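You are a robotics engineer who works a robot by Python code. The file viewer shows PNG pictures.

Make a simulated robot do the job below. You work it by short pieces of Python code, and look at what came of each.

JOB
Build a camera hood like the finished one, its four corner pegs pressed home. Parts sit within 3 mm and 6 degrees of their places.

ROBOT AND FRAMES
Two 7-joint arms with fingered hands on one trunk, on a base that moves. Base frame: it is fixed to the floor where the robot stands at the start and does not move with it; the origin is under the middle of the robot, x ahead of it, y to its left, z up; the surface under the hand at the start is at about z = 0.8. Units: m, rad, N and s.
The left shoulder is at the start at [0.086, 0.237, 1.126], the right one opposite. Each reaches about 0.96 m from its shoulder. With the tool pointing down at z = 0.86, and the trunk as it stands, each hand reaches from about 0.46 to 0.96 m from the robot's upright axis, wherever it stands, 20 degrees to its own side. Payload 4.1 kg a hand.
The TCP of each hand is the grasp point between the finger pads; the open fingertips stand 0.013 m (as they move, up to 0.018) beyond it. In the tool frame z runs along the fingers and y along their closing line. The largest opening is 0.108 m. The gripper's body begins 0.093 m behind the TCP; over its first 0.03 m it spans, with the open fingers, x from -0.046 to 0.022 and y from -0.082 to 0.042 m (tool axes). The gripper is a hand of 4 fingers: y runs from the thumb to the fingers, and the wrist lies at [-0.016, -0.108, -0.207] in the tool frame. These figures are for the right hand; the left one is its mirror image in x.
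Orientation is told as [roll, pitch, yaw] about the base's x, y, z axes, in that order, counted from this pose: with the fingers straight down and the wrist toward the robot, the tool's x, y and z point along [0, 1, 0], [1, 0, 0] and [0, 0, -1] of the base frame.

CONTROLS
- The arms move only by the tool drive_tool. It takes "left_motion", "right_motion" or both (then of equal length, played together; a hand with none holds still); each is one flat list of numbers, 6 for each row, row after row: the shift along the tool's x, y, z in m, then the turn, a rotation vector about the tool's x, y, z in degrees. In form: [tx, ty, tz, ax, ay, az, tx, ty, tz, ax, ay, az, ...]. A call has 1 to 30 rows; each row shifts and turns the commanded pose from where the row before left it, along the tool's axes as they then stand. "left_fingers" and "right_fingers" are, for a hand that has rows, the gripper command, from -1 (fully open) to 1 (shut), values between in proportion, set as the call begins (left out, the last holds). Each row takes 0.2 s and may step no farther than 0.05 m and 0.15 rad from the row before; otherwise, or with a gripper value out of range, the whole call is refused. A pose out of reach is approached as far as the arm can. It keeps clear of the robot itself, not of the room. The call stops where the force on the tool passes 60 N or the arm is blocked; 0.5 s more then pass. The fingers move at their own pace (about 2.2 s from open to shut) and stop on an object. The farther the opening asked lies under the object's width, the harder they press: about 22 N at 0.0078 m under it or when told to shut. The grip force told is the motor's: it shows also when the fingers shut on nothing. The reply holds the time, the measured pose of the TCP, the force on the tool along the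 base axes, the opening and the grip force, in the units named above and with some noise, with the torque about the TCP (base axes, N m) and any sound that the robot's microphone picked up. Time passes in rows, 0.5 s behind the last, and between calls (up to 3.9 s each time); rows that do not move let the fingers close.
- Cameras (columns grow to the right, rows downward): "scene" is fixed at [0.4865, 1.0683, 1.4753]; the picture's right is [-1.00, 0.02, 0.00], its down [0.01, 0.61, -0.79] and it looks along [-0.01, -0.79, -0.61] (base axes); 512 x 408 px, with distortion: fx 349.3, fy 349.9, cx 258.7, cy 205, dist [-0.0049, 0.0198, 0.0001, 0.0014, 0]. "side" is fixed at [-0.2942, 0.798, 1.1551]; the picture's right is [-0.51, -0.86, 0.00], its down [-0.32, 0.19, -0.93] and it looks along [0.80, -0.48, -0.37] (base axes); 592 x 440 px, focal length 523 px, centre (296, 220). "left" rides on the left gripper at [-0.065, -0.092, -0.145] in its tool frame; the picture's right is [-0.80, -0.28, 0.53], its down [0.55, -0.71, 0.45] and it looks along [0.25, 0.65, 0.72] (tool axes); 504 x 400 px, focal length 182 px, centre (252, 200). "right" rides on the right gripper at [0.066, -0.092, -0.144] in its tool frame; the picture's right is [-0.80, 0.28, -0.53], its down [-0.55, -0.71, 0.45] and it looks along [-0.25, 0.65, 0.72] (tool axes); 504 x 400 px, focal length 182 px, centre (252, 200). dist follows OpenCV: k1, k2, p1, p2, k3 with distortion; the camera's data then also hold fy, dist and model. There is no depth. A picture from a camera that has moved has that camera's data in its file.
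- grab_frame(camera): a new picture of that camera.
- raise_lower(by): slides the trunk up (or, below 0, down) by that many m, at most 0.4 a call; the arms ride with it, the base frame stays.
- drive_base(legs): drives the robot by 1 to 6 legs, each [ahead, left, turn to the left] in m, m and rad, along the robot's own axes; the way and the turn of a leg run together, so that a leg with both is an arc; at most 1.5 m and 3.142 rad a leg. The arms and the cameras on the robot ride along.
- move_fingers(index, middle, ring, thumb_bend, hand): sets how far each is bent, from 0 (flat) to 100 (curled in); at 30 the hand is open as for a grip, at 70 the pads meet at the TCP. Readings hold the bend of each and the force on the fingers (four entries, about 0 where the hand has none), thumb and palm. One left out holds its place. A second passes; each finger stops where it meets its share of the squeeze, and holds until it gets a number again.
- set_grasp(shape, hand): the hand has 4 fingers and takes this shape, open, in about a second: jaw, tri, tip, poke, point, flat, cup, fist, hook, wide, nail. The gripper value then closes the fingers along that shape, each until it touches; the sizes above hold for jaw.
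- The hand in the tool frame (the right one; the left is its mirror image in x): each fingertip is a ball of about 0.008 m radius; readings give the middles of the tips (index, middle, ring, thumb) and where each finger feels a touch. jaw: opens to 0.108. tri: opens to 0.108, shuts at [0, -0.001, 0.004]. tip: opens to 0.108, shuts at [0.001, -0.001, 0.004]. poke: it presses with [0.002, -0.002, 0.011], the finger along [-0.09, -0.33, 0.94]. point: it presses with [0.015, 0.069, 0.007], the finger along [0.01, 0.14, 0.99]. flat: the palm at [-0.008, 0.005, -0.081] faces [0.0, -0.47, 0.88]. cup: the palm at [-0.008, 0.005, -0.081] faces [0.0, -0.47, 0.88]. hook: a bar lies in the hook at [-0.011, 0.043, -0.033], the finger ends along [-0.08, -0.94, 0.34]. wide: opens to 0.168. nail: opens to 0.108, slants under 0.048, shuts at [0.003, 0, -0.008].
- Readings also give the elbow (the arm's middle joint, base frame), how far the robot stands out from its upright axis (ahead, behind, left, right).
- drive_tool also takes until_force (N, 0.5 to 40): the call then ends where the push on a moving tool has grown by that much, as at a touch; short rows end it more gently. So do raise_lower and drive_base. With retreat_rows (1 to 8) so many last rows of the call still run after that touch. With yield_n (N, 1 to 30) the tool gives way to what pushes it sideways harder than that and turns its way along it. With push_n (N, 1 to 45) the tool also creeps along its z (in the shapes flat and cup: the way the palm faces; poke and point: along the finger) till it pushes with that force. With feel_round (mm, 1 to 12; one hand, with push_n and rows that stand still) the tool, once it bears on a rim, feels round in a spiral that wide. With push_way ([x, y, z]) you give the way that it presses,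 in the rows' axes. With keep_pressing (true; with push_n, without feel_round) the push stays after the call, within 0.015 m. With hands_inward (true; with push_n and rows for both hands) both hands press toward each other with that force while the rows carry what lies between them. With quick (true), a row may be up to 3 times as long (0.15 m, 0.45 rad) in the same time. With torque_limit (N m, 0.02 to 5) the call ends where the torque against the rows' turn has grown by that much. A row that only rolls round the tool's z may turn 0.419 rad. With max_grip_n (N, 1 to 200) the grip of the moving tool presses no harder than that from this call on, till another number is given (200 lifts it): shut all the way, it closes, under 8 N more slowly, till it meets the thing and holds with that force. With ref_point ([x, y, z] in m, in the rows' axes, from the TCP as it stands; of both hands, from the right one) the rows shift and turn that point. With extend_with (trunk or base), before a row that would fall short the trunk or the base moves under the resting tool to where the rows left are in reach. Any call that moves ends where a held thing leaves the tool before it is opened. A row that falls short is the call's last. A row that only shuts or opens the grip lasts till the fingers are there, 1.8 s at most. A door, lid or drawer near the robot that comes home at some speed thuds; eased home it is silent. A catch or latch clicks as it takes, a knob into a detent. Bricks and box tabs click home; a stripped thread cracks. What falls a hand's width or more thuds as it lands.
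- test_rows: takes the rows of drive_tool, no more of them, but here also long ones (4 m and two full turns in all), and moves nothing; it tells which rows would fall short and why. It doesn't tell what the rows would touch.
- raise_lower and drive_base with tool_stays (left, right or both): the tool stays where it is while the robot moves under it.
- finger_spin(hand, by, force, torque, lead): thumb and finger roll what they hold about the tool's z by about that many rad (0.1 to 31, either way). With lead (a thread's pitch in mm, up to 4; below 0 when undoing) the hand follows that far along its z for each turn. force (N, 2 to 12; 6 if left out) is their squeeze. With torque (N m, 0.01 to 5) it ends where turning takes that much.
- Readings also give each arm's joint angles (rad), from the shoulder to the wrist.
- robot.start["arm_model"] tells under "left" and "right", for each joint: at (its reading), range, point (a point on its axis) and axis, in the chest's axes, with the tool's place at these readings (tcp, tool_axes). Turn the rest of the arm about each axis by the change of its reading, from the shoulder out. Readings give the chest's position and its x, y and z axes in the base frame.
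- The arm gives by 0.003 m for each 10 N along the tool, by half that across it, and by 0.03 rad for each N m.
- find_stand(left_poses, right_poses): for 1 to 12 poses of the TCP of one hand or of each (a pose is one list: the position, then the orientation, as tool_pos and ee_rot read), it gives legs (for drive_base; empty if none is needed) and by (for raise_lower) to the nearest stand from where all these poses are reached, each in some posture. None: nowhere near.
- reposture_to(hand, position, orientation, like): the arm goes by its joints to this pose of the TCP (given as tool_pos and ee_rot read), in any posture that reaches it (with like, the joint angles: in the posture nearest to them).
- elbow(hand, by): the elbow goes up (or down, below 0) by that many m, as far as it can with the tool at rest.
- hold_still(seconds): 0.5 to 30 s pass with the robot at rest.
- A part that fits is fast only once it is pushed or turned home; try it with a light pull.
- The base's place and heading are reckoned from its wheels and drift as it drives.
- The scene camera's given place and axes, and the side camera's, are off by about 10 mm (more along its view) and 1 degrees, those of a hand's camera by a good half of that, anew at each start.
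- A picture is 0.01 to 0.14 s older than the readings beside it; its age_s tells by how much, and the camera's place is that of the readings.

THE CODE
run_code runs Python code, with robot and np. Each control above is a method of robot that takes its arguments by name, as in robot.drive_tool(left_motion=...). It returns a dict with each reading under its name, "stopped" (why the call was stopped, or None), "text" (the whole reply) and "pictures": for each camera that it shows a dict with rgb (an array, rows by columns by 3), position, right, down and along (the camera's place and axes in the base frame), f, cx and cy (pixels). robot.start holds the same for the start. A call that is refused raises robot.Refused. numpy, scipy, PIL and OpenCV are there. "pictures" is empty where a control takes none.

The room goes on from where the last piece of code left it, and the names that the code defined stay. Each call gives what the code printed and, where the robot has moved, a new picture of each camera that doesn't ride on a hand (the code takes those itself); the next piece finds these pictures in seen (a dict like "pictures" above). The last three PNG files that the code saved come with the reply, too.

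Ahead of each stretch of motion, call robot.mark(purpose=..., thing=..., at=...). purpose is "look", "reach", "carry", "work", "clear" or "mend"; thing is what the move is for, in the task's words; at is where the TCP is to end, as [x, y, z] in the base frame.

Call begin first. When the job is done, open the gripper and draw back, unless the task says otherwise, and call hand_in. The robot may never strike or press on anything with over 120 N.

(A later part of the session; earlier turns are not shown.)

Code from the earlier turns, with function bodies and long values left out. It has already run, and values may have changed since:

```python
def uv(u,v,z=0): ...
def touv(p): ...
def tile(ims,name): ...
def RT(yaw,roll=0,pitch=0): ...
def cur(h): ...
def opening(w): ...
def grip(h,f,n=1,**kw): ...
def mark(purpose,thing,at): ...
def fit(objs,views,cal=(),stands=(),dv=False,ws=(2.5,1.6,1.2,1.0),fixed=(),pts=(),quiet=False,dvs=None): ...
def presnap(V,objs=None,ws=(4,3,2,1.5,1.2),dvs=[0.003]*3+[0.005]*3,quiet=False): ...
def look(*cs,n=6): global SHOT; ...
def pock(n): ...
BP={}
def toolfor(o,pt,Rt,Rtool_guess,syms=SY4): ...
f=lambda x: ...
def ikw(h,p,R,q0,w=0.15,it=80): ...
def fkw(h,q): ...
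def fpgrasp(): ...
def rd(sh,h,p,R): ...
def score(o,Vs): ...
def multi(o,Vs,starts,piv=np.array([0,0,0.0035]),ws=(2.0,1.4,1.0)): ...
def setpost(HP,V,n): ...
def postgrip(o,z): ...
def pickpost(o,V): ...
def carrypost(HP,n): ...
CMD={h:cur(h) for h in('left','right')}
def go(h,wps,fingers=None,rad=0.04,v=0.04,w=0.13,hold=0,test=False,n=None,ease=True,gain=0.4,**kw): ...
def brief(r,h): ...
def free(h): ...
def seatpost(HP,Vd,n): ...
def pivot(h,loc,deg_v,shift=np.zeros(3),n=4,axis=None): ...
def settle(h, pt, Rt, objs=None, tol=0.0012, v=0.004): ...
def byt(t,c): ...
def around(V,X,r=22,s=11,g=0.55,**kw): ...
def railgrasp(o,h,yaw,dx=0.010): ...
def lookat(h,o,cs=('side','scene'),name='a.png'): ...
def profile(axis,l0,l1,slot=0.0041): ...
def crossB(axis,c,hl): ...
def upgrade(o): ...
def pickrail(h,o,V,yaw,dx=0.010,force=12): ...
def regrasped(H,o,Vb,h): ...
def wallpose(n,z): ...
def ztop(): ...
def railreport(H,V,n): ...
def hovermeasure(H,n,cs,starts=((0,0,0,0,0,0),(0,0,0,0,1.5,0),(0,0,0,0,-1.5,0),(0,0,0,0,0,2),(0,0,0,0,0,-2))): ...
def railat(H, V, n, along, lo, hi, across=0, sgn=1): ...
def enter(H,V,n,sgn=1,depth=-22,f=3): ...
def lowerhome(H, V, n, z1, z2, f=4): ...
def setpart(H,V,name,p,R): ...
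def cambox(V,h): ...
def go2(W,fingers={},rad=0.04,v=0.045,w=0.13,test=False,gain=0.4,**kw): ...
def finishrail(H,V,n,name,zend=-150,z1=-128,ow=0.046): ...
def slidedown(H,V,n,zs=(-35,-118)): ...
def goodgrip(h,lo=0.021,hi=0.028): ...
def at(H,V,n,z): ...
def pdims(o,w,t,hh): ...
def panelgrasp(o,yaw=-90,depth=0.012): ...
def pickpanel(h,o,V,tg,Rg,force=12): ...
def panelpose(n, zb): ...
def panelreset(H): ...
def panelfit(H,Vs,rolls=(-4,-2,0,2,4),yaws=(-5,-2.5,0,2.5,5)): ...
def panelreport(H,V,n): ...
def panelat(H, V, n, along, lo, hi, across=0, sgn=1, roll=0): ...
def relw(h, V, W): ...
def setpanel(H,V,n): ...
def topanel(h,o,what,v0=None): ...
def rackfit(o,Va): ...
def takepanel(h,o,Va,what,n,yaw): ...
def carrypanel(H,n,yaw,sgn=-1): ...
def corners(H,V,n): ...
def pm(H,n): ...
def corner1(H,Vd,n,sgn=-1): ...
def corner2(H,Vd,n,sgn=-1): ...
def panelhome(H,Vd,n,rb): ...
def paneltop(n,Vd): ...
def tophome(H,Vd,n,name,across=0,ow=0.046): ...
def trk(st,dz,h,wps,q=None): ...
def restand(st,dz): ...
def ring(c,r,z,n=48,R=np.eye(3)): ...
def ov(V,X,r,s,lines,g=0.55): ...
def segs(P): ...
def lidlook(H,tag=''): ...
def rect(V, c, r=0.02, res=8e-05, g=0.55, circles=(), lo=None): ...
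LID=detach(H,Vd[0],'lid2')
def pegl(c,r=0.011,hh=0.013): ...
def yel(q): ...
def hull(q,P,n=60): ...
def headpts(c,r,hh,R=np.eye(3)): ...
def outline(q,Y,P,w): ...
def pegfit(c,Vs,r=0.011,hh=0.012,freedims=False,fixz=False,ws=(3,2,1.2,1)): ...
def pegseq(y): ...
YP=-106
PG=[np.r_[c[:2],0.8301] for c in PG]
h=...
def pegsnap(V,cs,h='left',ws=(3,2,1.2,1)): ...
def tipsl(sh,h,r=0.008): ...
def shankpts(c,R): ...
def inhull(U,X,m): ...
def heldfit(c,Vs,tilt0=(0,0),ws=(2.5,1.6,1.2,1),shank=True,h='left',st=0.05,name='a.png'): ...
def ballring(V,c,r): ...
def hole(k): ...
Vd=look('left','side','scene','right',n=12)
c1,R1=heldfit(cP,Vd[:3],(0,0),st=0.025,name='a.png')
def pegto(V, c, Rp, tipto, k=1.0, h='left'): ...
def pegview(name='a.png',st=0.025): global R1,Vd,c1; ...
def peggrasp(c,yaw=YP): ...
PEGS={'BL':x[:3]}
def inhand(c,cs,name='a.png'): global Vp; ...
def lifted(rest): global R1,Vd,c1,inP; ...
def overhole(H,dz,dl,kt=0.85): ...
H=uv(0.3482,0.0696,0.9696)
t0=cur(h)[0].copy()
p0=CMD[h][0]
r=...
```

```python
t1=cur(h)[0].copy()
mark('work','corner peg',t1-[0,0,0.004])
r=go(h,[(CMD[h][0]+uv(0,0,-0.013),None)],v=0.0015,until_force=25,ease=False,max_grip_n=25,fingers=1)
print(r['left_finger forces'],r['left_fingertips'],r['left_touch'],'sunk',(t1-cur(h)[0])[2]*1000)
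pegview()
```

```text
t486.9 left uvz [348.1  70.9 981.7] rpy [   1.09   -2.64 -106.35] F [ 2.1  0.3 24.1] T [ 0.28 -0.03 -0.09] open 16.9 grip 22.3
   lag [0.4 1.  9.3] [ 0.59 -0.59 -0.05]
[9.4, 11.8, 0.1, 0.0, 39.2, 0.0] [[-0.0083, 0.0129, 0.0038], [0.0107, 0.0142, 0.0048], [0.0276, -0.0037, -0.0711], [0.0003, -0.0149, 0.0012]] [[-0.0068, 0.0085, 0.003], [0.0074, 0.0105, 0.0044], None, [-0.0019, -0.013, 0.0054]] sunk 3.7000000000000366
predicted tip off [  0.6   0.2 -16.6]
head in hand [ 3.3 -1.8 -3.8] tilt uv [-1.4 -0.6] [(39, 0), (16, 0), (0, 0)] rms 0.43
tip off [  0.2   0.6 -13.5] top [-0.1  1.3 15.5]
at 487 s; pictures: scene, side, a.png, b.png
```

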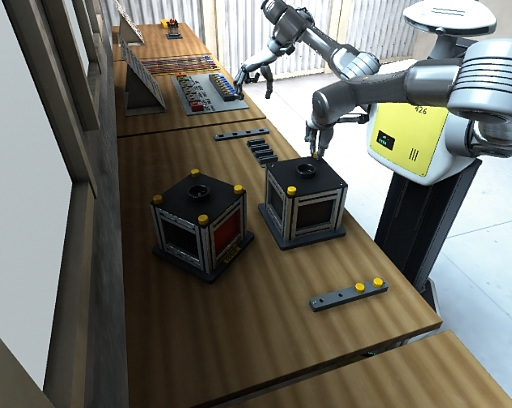

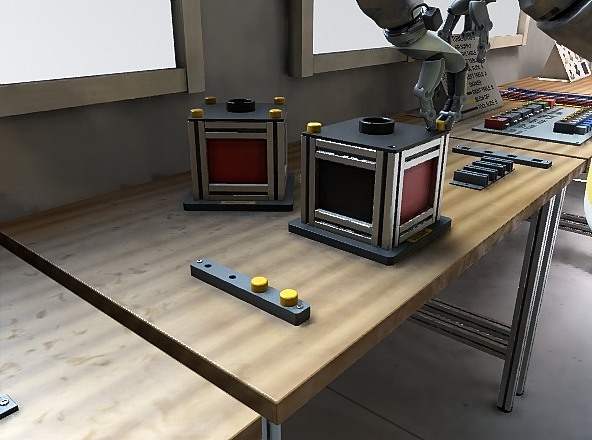

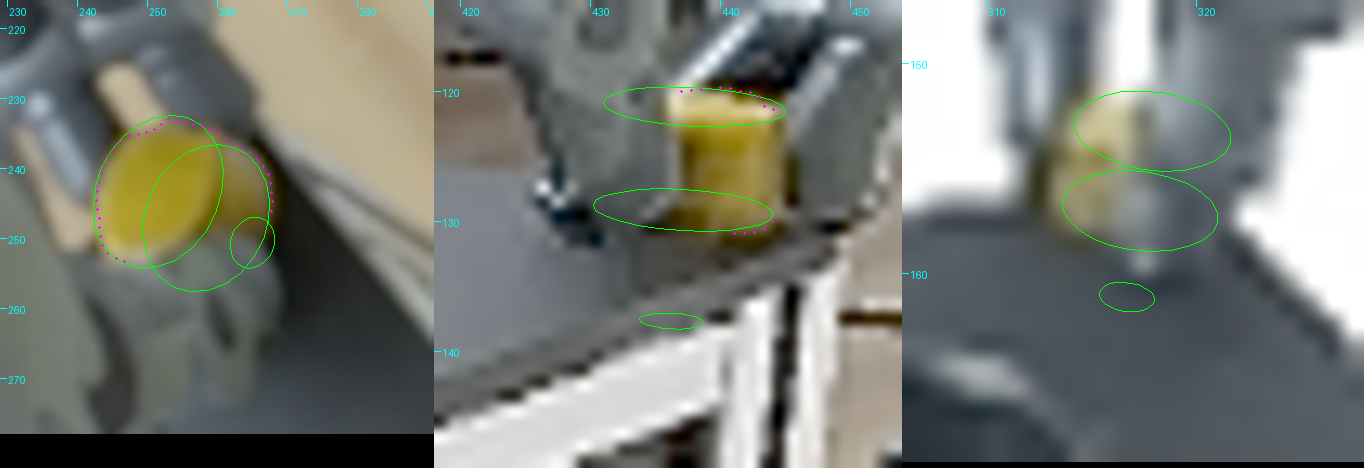

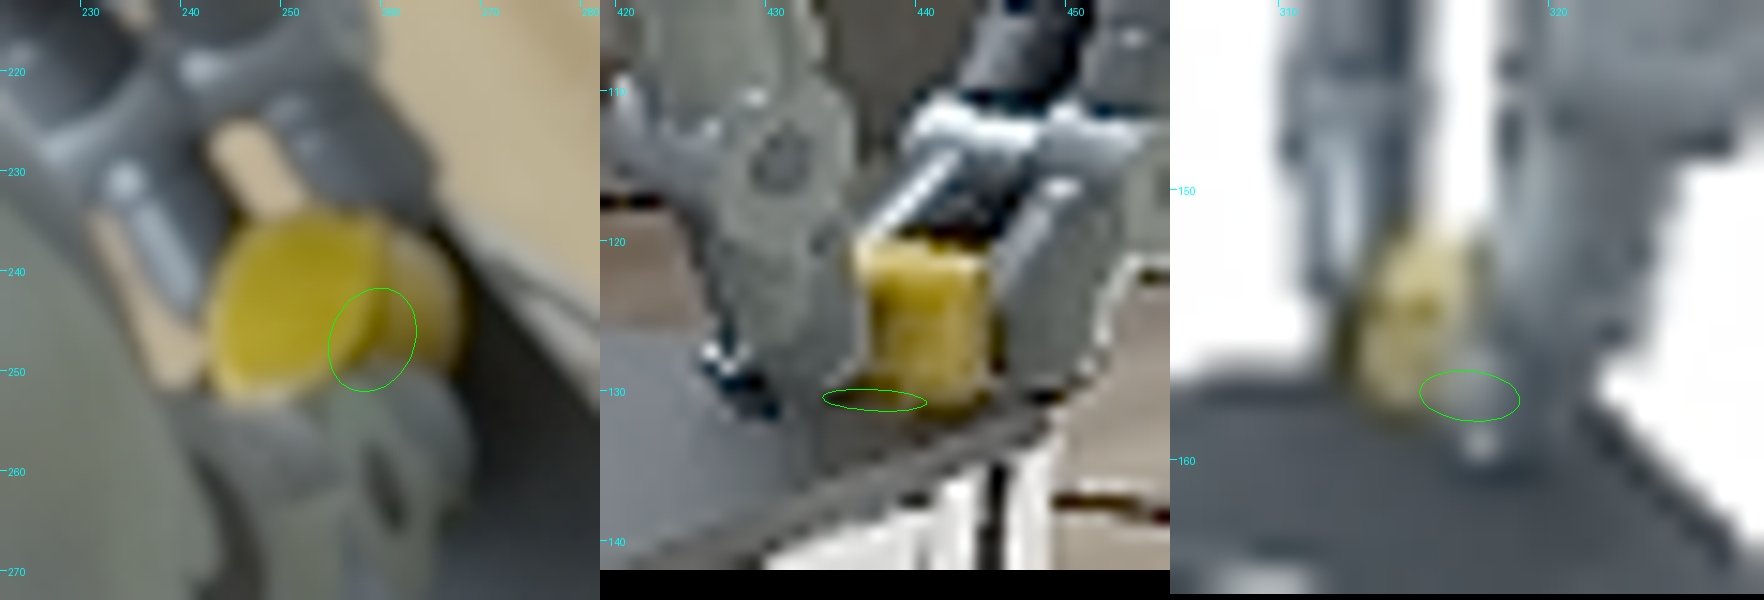

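```python
pegtop=np.r_[H[:2],0.9696+0.0155]
mark('mend','corner peg',cur(h)[0]+[0,0,0.005])
r=go(h,[(CMD[h][0]+uv(0,0,0.009),None)],v=0.004)
sh=Vd[0]['shot']
Rg=RT(YP); cP_=0.5*(c1+pegtop); pg=cP_-Rg@[0.0034,-0.0018,0.0008]
W=[rd(sh,h,pg,Rg)]
print(np.round(touv(W[0][0]-cur(h)[0])*1000,1))
r=grip(h,opening(0.027))
print(free(h))
r=go(h,W,v=0.003,w=0.03)
inP=(np.array([0.0034,-0.0018,0.0008]),Rg.T)
pegview()
```

```text
t488.4 left uvz [348.7  70.1 981.7] rpy [   0.8    -2.92 -106.3 ] F [ 0.8 -1.5  4.5] T [ 0.03 -0.03 -0.02] open 15.9 grip 22.5
   lag [ 0.8 -0.2  0.3] [ 0.16 -0.    0.02]
[-0.6  0.3  4.6]
t490.0 left uvz [348.6  70.5 982. ] rpy [   0.69   -2.98 -106.3 ] F [ 0.5 -0.3  0.4] T [ 0.   -0.02  0.  ] open 28.3 grip 0.1
NOT FREE [0.0, 0.0, 0.1, 0.1, 1.0, 0.0]
False
t491.3 left uvz [348.3  70.7 984.8] rpy [  -0.57   -0.11 -105.72] F [ 0.3 -0.2  0.2] T [ 0.03 -0.01 -0.06] open 27.0 grip 0.1
   lag [ 0.2  0.3 -1.5] [-0.06  0.38  0.23]
predicted tip off [ -0.3   0.6 -14.1]
head in hand [ 4.  -3.6  0.9] tilt uv [-10.2   5.1] [(45, 0), (29, 0), (0, 0)] rms 0.39
tip off [ -1.8  -2.8 -13.6] top [ 0.8  2.3 14.8]
at 491 s; pictures: scene, side, a.png, b.png
```

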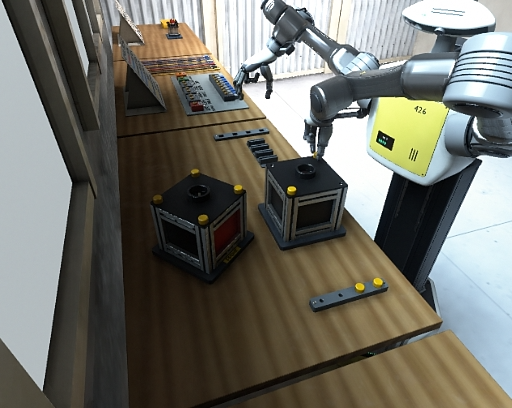

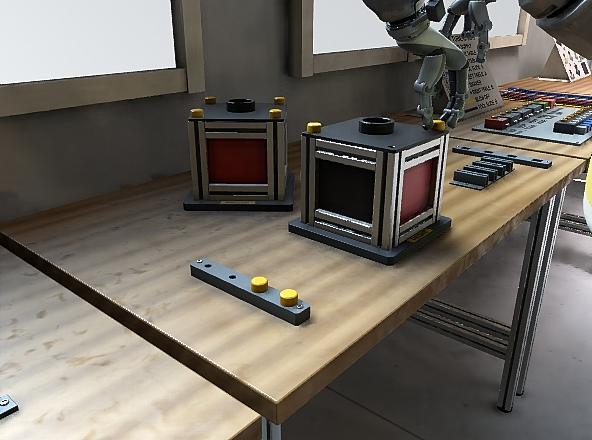

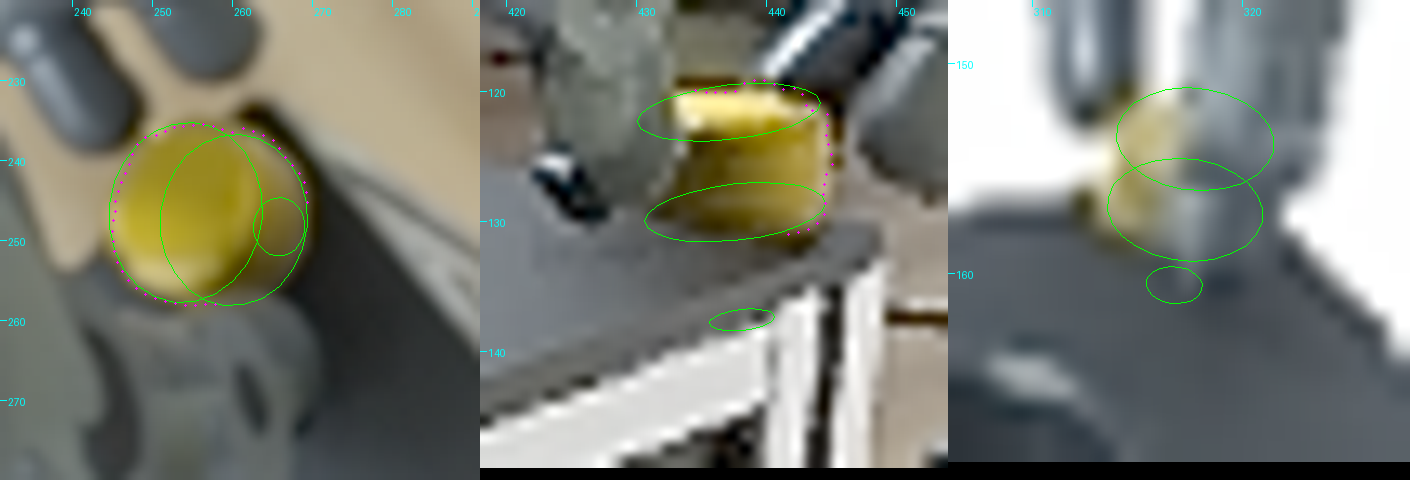

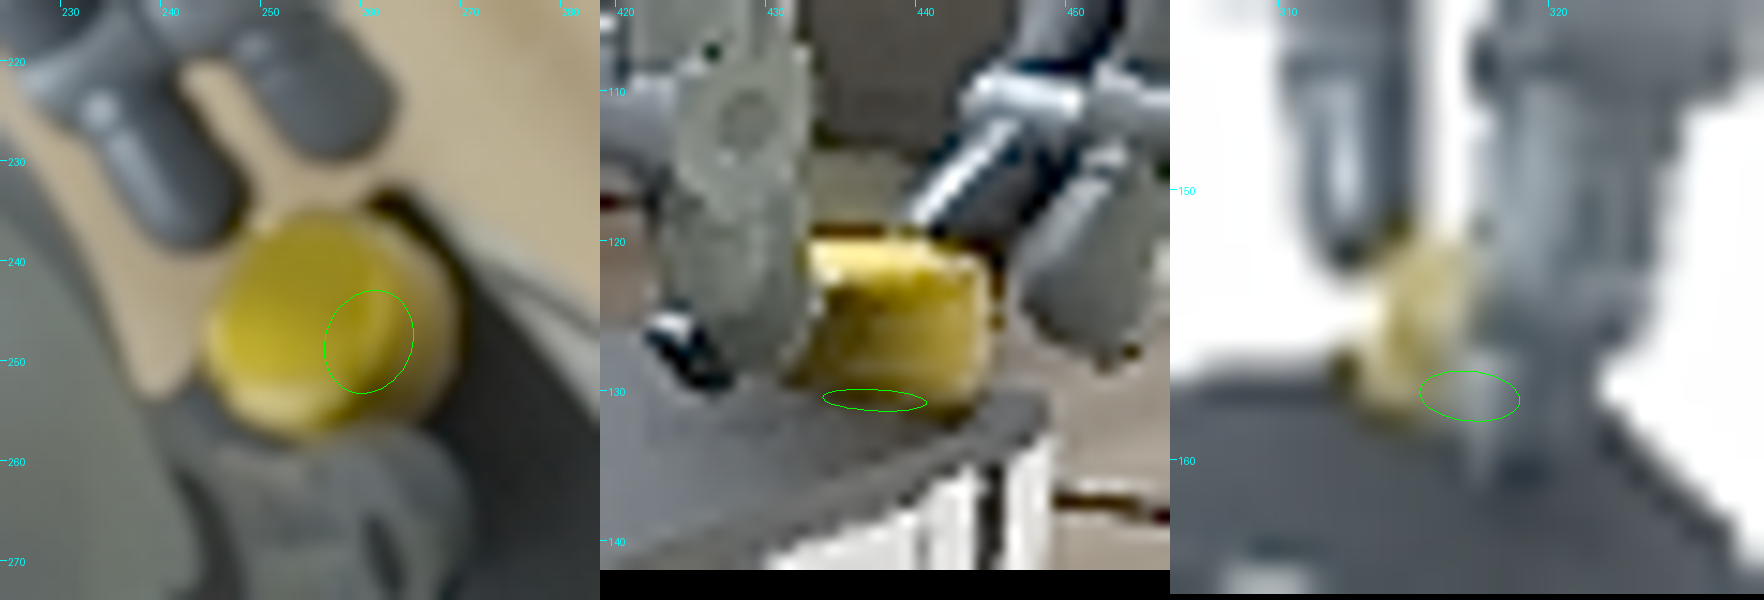

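```python
x,ns,rms=pegfit(c1,Vd,0.0108,0.0128); t,R=Vd[0]['shot'].pose(h); print(np.round(touv(x[:3]-H)*1000,1),ns,rms,'in hand',np.round(R.T@(x[:3]-t)*1000,1))
mark('work','corner peg',cur(h)[0]-[0,0,0.002])
r=go(h,[(CMD[h][0]+uv(0.0002,0.0005,0.0003),None)],fingers=1,n=1,hold=3,max_grip_n=25)
print(r['left_finger forces'],r['left_fingertips'],r['left_touch'])
t1=cur(h)[0].copy()
r=go(h,[(CMD[h][0]+uv(0,0,-0.0115),None)],v=0.0015,until_force=25,ease=False)
print(r['left_finger forces'],r['left_fingertips'],r['left_touch'],'sunk',(t1-cur(h)[0])[2]*1000)
pegview(st=0.003)
```

```text
[ 0.1  1.8 15.7] [46, 34, 0] 0.462888146602839 in hand [ 3.4 -2.9  0. ]
t493.2 left uvz [347.8  71.  984.4] rpy [  -0.63   -0.17 -105.78] F [-1.  -0.7 -0.1] T [-0.04  0.03 -0.01] open 12.8 grip 22.1
   lag [-0.5 -0.  -1.6] [-0.08  0.3   0.08]
[11.2, 9.9, 0.1, 0.0, 18.4, 0.0] [[-0.0089, 0.0132, 0.0046], [0.0103, 0.0138, 0.0041], [0.0274, -0.0056, -0.0705], [0.0, -0.0148, 0.0034]] [[-0.0061, 0.0096, 0.0046], [0.0084, 0.0098, 0.0042], None, [0.0011, -0.0085, 0.0023]]
t495.3 left uvz [347.9  70.5 980.3] rpy [  -0.57   -0.46 -105.78] F [-2.5  1.3 14.3] T [-0.08  0.12  0.  ] open 12.8 grip 22.3
   > heard: snap
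   lag [-0.3 -0.6  6.4] [-0.34  0.2   0.05]
[18.4, 13.6, 0.1, 0.0, 22.8, 0.0] [[-0.0078, 0.0087, 0.0037], [0.0114, 0.0118, 0.003], [0.0277, -0.0043, -0.071], [-0.0006, -0.0108, 0.0005]] [[-0.006, 0.008, 0.0102], [0.0089, 0.0114, 0.0092], None, [-0.0011, -0.0097, 0.0033]] sunk 4.100000000000104
predicted tip off [ -1.    1.5 -18.9]
head in hand [ 4.7 -1.9 -2.7] tilt uv [-0.4  0.2] [(19, 0), (7, 0), (0, 0)] rms 0.39
tip off [  0.3   1.3 -15.3] top [ 0.4  1.5 13.7]
at 495 s; pictures: scene, side, a.png, b.png
```

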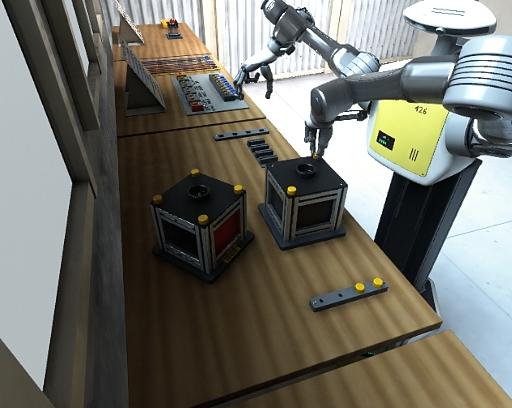

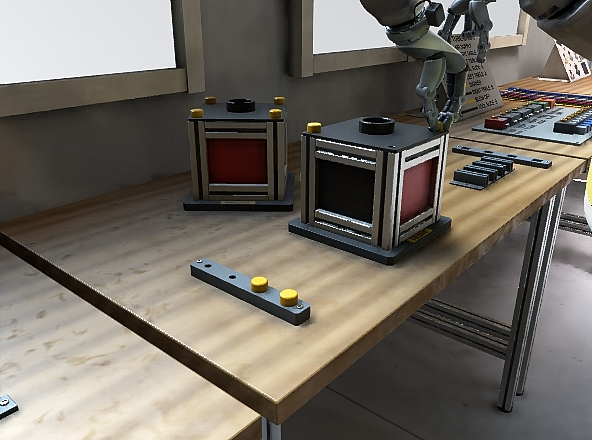

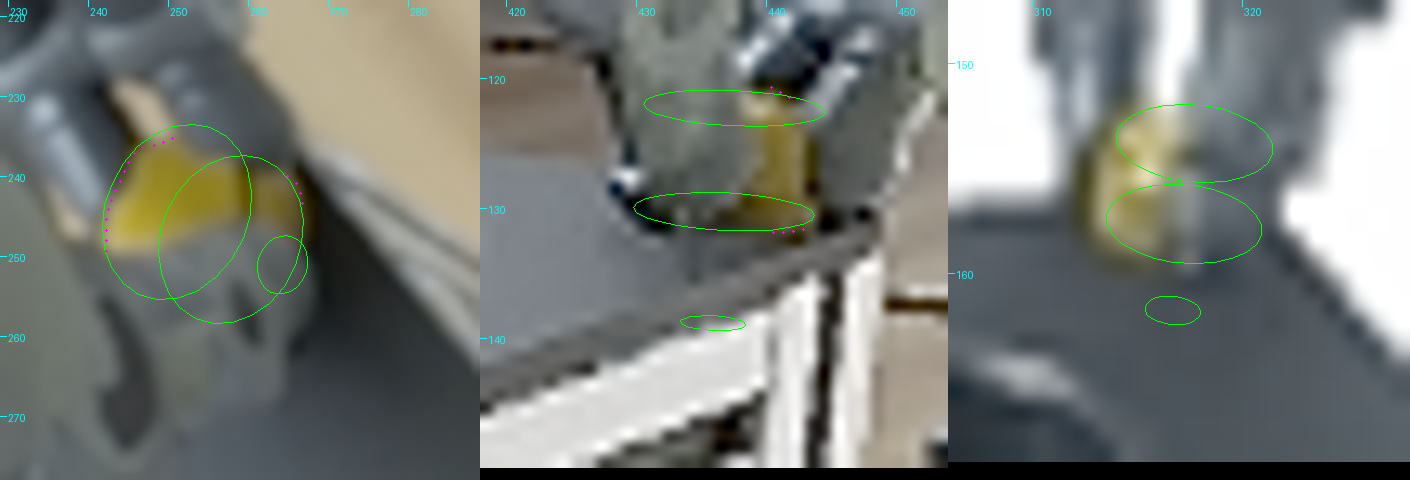

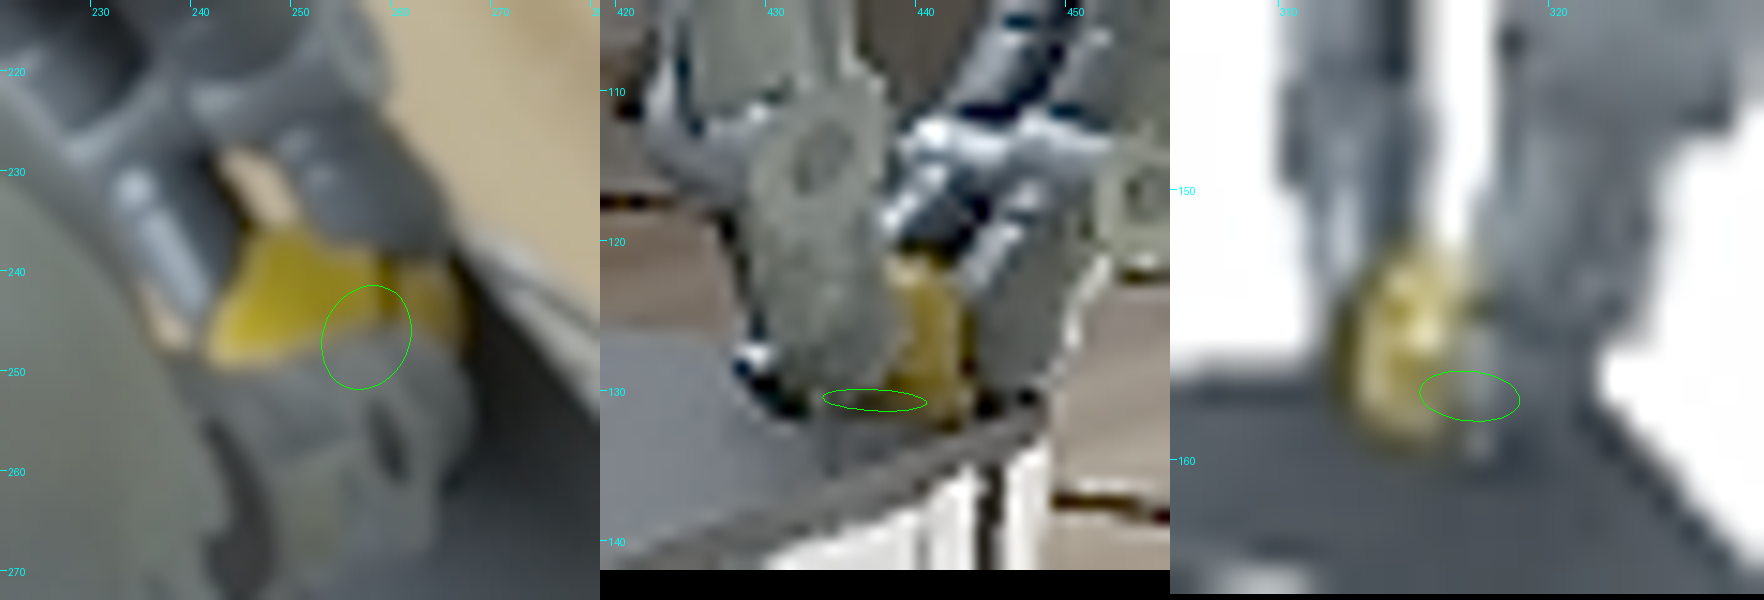

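```python
t2=cur(h)[0].copy()
mark('work','corner peg',t2+[0,0,0.0015])
r=go(h,[(CMD[h][0]+uv(0,0,0.0098),None)],v=0.0025,hold=2,max_grip_n=16)
print(r['left_finger forces'],r['left_fingertips'],r['left_touch'],'rose',(cur(h)[0]-t2)[2]*1000)
pegview(st=0.003)
```

```text
t498.1 left uvz [347.6  72.2 984.6] rpy [  -0.63   -0.17 -105.9 ] F [ 0.5  0.2 -0.3] T [ 0.02 -0.01 -0.01] open 10.6 grip 16.7
   lag [-0.4  1.4  0.9] [ 0.09  0.1  -0.08]
[9.7, 10.9, 0.0, 0.1, 11.0, 0.0] [[-0.0083, 0.0086, 0.0031], [0.0081, 0.0115, 0.0042], [0.0277, -0.0043, -0.071], [-0.0013, -0.0125, 0.0019]] [[-0.0059, 0.0091, 0.0085], [0.0074, 0.0109, 0.0057], None, [-0.0002, -0.0099, 0.0022]] rose 4.3000000000000815
predicted tip off [ -1.    1.9 -17.8]
head in hand [ 3.  -5.3 -6.2] tilt uv [0.2 0.1] [(18, 0), (6, 0), (0, 0)] rms 0.30
tip off [ -0.4   5.4 -10.7] top [-0.3  5.3 18.3]
at 498 s; pictures: scene, side, a.png, b.png
```

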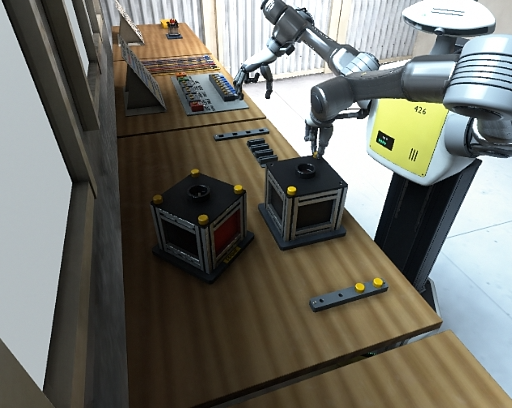

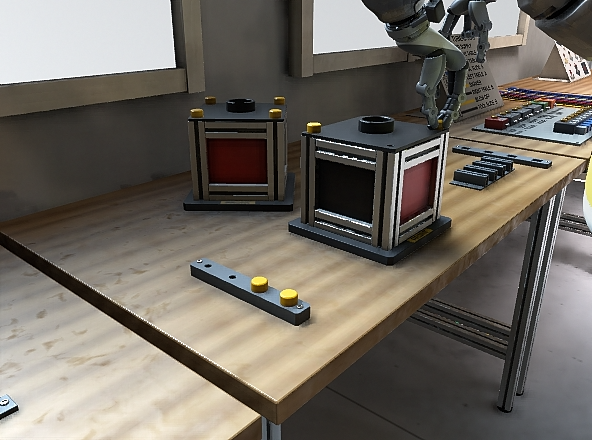

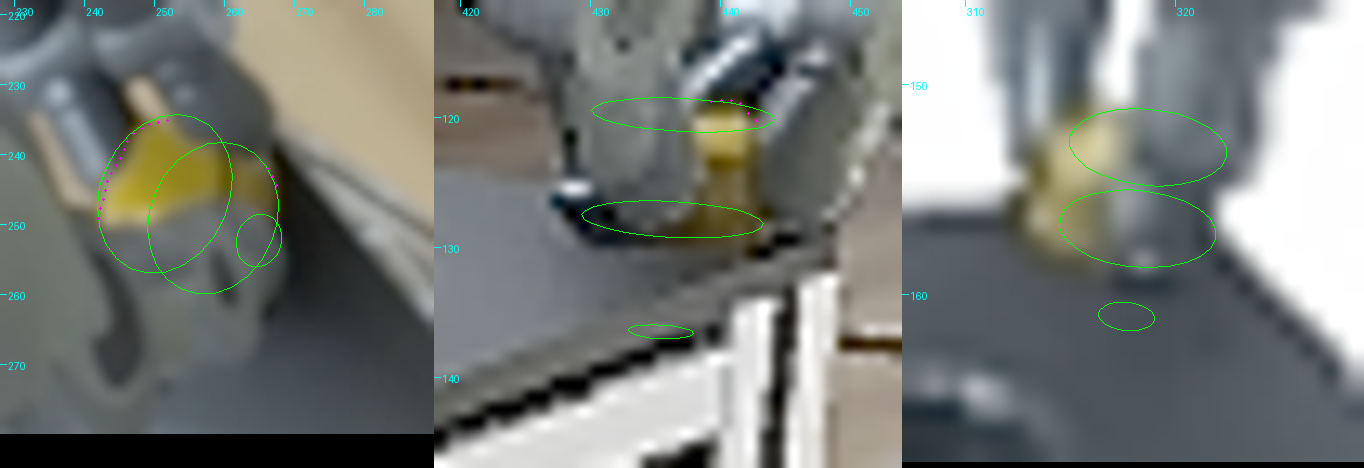

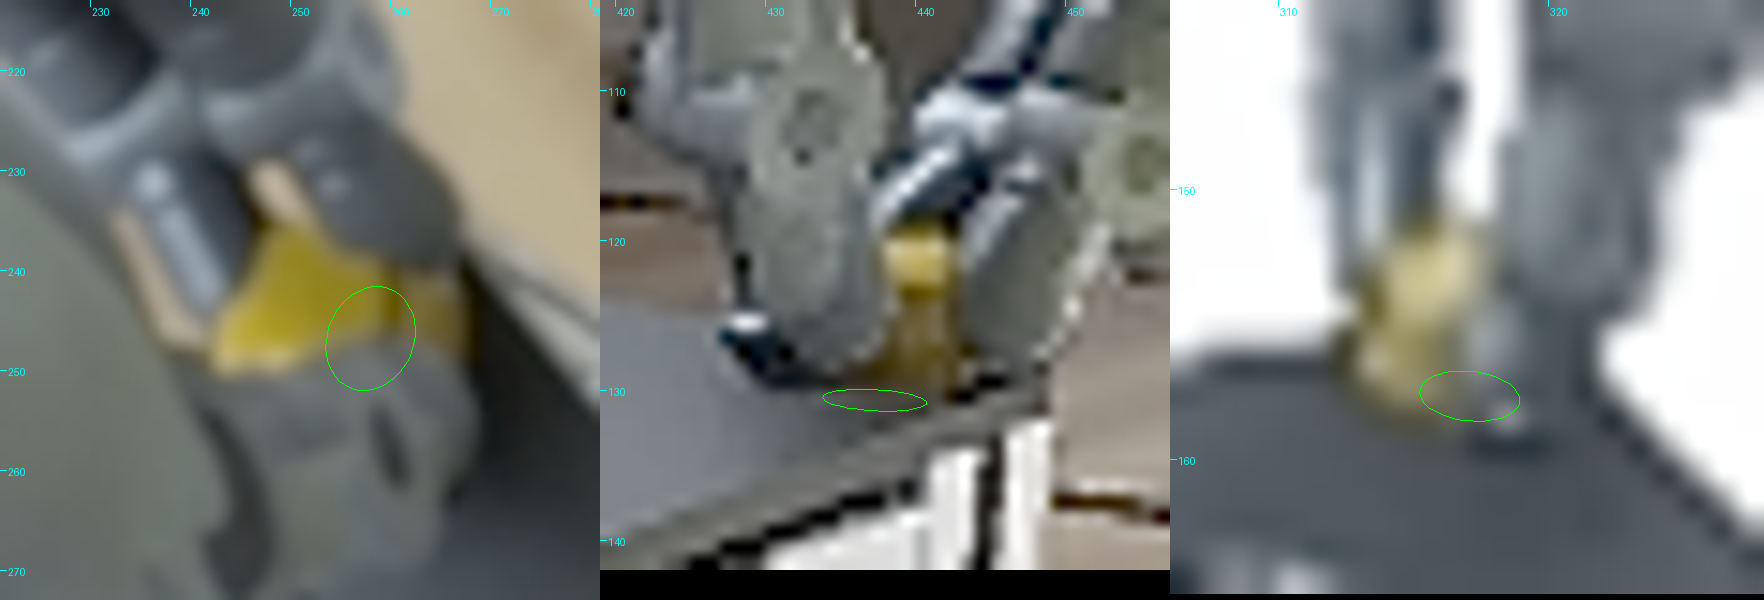

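```python
mark('work','corner peg',t2)
r=go(h,[(CMD[h][0]+uv(0,-0.0008,-0.0075),None)],v=0.002,ease=False,until_force=7)
print('rose',(cur(h)[0]-t2)[2]*1000)
mark('clear','corner peg',cur(h)[0])
r=go(h,[(CMD[h][0]+uv(0,0,0.003),None)],fingers=opening(0.036),n=2,hold=3)
print(free(h),r['left_finger forces'],r['left_fingertips'])
pegview(st=0.003)
```

```text
t499.8 left uvz [348.   71.5 982.9] rpy [  -0.52   -0.29 -105.9 ] F [-0.  -0.3 -0.4] T [-0.05 -0.   -0.02] open 6.7 grip 15.7
   > stopped in row 4 (left hand): the force on the tool changed by as much as was asked; the commanded pose now lies on the row's line, as far along as the tool got
   lag [ 0.1  0.2 -0. ] [-0.09 -0.02 -0.05]
rose 2.6000000000000467
t501.9 left uvz [347.2  70.5 983.5] rpy [  -0.63   -0.17 -105.9 ] F [-0.4 -0.3 -0.2] T [ 0.04 -0.    0.01] open 34.1 grip 0.0
   lag [-0.7 -0.9 -2.4] [ 0.09  0.07 -0.03]
True [0.0, 0.0, 0.1, 0.0, 0.1, 0.0] [[-0.0096, 0.0249, 0.0045], [0.0093, 0.0259, 0.0041], [0.0276, -0.0073, -0.0606], [0.0018, -0.0266, 0.0026]]
predicted tip off [ -1.4   1.7 -16.7]
head in hand [ 5.  -3.1 -1.5] tilt uv [-0.4  0.3] [(47, 0), (31, 0), (12, 0)] rms 0.57
tip off [  0.5   2.5 -14.4] top [ 0.6  2.7 14.6]
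at 502 s; pictures: scene, side, a.png, b.png
```

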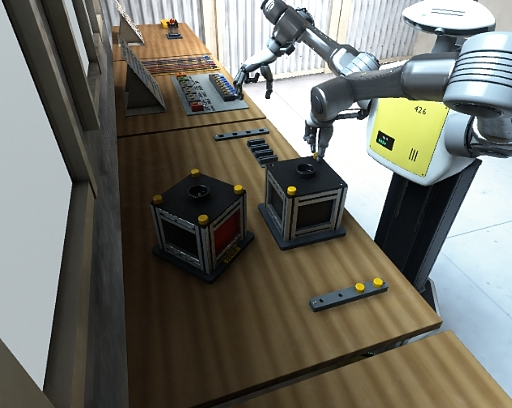

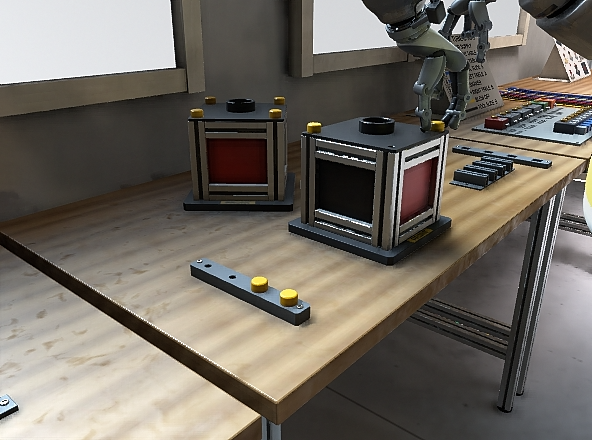

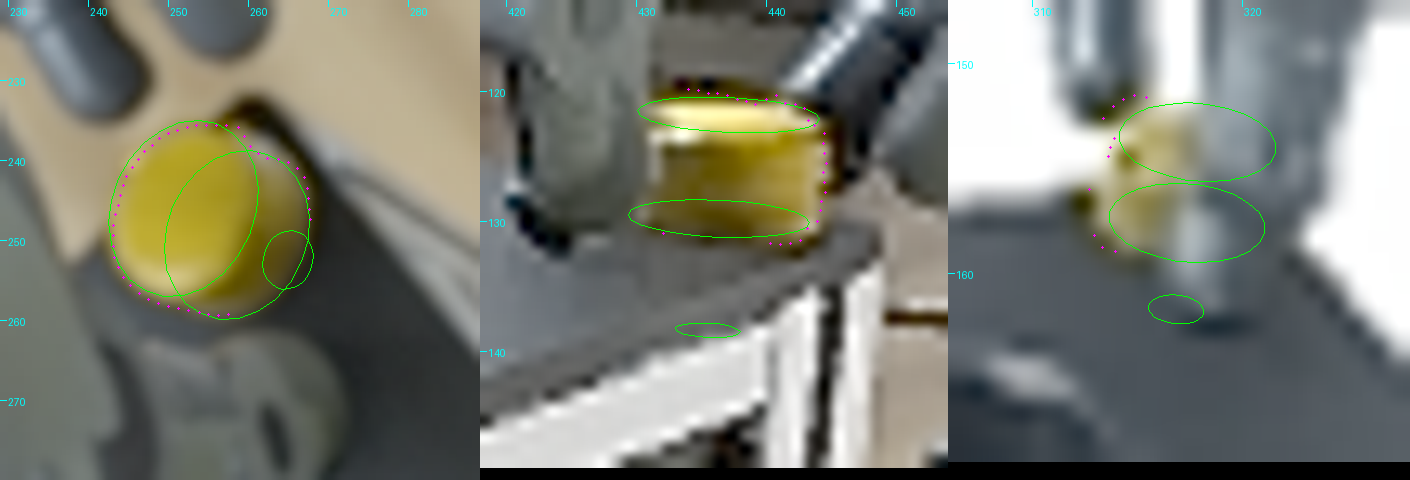

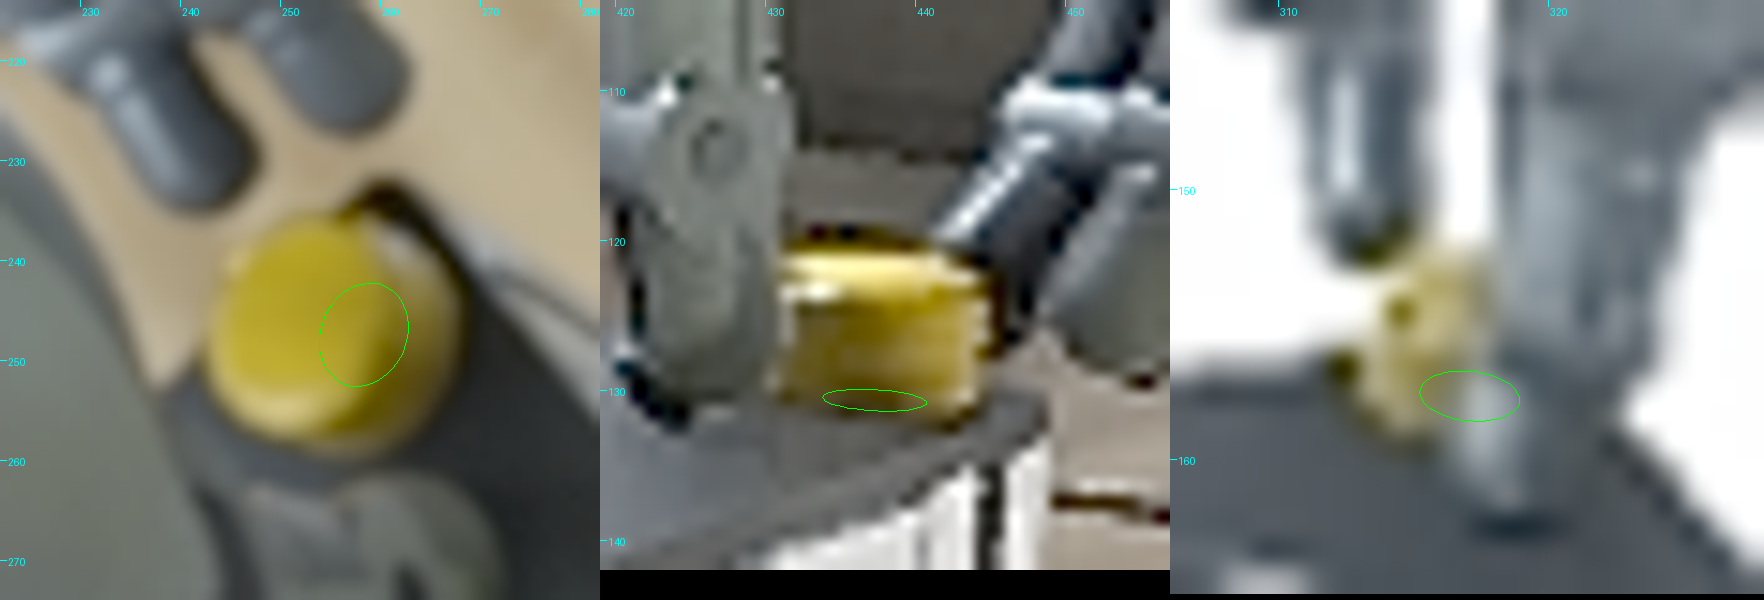

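```python
j=1; pg,Rg=peggrasp(PG[j]); pg=pg+[0,0,0.0005]
dlh=np.r_[uv(-0.0052,0.0,0.001),0,0,0]
p0=CMD[h][0]; u0=touv(p0)
W=[(p0+[0,0,0.045],None),(uv(touv(pg)[0]-0.02,0.32,1.03),Rg),(pg+[0,0,0.13],Rg),(pg-dlh[:3]+[0,0,0.028],Rg)]
print(go(h,W,test=True))
mark('reach','corner peg',W[-1][0])
r=go(h,W,v=0.035,fingers=opening(0.036))
Vp=look('left','side','scene',n=12)
Vp[0]['shot'].dl[h]=dlh.copy()
for V in Vp: presnap(V)
pegsnap(Vp[0],PG[:j+1])
fit([LID]+list(BP.values()),Vp[1:3],dv=False)
for kk,c in (('BL',PEGS['BL']),('FR',H+[0,0,0.0135])):
    x,ns,rms=pegfit(c,Vp[1:3],0.0108,0.0128); print(kk,np.round(touv(x[:3])*1000,1),ns,rms); PEGS[kk]=x[:3]
tile([ov(Vp[0],PG[j],60,5,sum([pegl(c) for c in PG[:j+1]],[])),ov(Vp[1],LID.p-[0,0,0.06],90,6,sum([pegl(c) for c in PEGS.values()],[]))],'a.png')
```

```text
True
t506.3 left uvz [396.8 431.8 858.7] rpy [   0.      0.17 -105.61] F [ 0.3 -0.2  0.3] T [ 0.01  0.01 -0.01] open 34.1 grip 0.1
   lag [-1.2  0.4  0.3] [ 0.17 -0.05  0.39]
rms px 0.70 n 459
 dl 506.3 left [-5.9  1.6  2.6] [ 8.4  3.9 -4.7] sd [0.8 0.6 0.4 1.6 1.8 3.4]
rms px 0.38 n 1408
rms px 0.42 n 1375
dl [-4.4 -1.2 -0.2] [ 6.5  7.  -2.9] rms 0.34
rms px 0.35 n 1233
lid2    uvz [419.4 139.6 969.4] rpy [ 0.    0.   -0.24] sd [0.34 0.43 0.16 4.89]
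BL      uvz [488.7 210.4 965.6] rpy [-0.15  0.06  0.18] sd [ 0.42  0.51  0.47  5.04  4.58 13.98]
BR      uvz [489.4  70.  965.6] rpy [-0.07  0.13 -0.14] sd [ 0.54  1.33  0.75  9.48  5.9  17.31]
FL      uvz [347.9 209.8 965.4] rpy [-0.22 -0.15  0.39] sd [ 0.41  0.38  0.28  4.06  4.05 12.08]
FR      uvz [348.8  69.5 965.3] rpy [ 0.02 -0.09  0.61] sd [ 0.99  1.08  0.53  7.69  7.32 13.37]
BL [489.3 209.5 983.5] [41, 60] 0.5840787317344146
FR [349.6  68.9 982.8] [51, 60] 0.33867299576538884
at 506 s; pictures: scene, side, a.png
```

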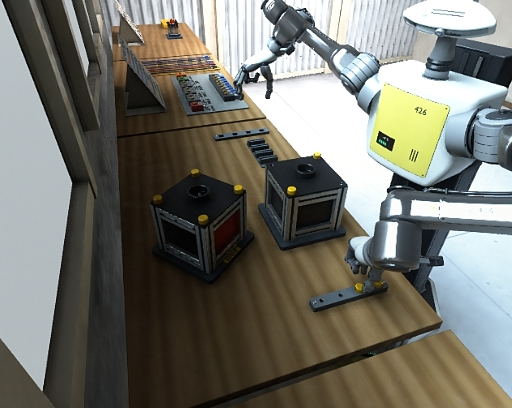

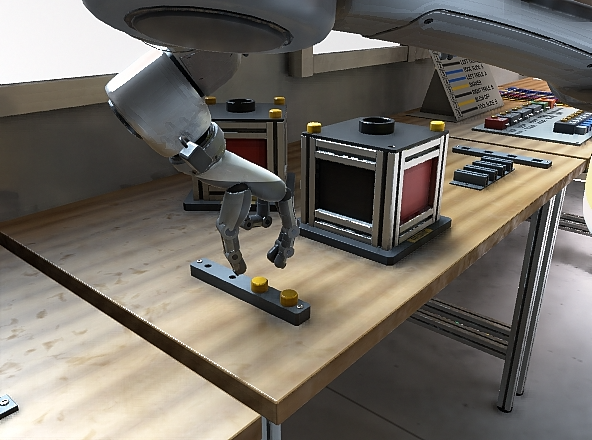

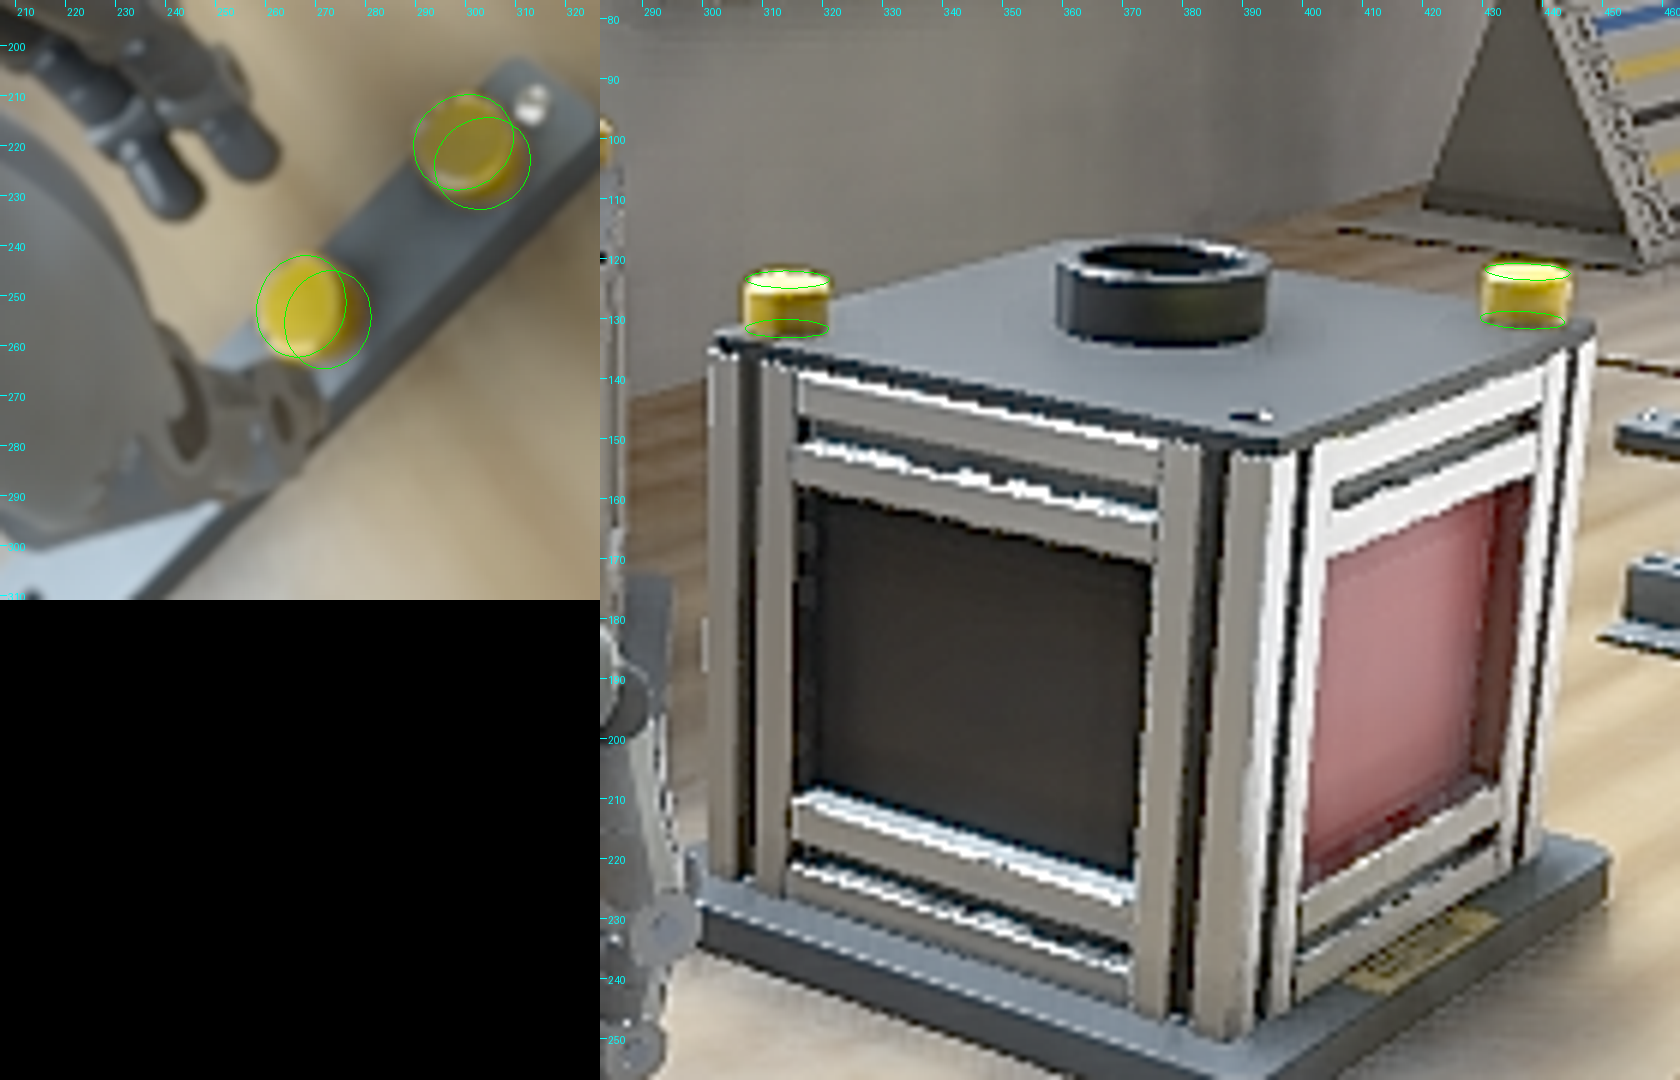

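```python
W=relw(h,Vp[0],[(rd(Vp[0]['shot'],h,pg,Rg)[0],Rg)])
print(np.round(touv(W[0][0]-CMD[h][0])*1000,1))
mark('reach','corner peg',W[0][0])
r=go(h,W,v=0.008,until_force=4)
inhand(PG[j],PG[:j+1])
```

```text
[  0.3   0.8 -27.1]
t508.1 left uvz [399.  432.8 832.1] rpy [  -0.06    0.17 -106.18] F [-0.6 -0.1 -0.5] T [0.   0.03 0.  ] open 34.1 grip 0.1
   lag [1.1 0.4 0.7] [ 0.28 -0.02  0.05]
dl [-4.8 -1.   0.4] [ 6.5  7.1 -2.2] rms 0.33
peg in hand [ 2.2 -1.1  2.4]
at 508 s; pictures: scene, side, a.png
```

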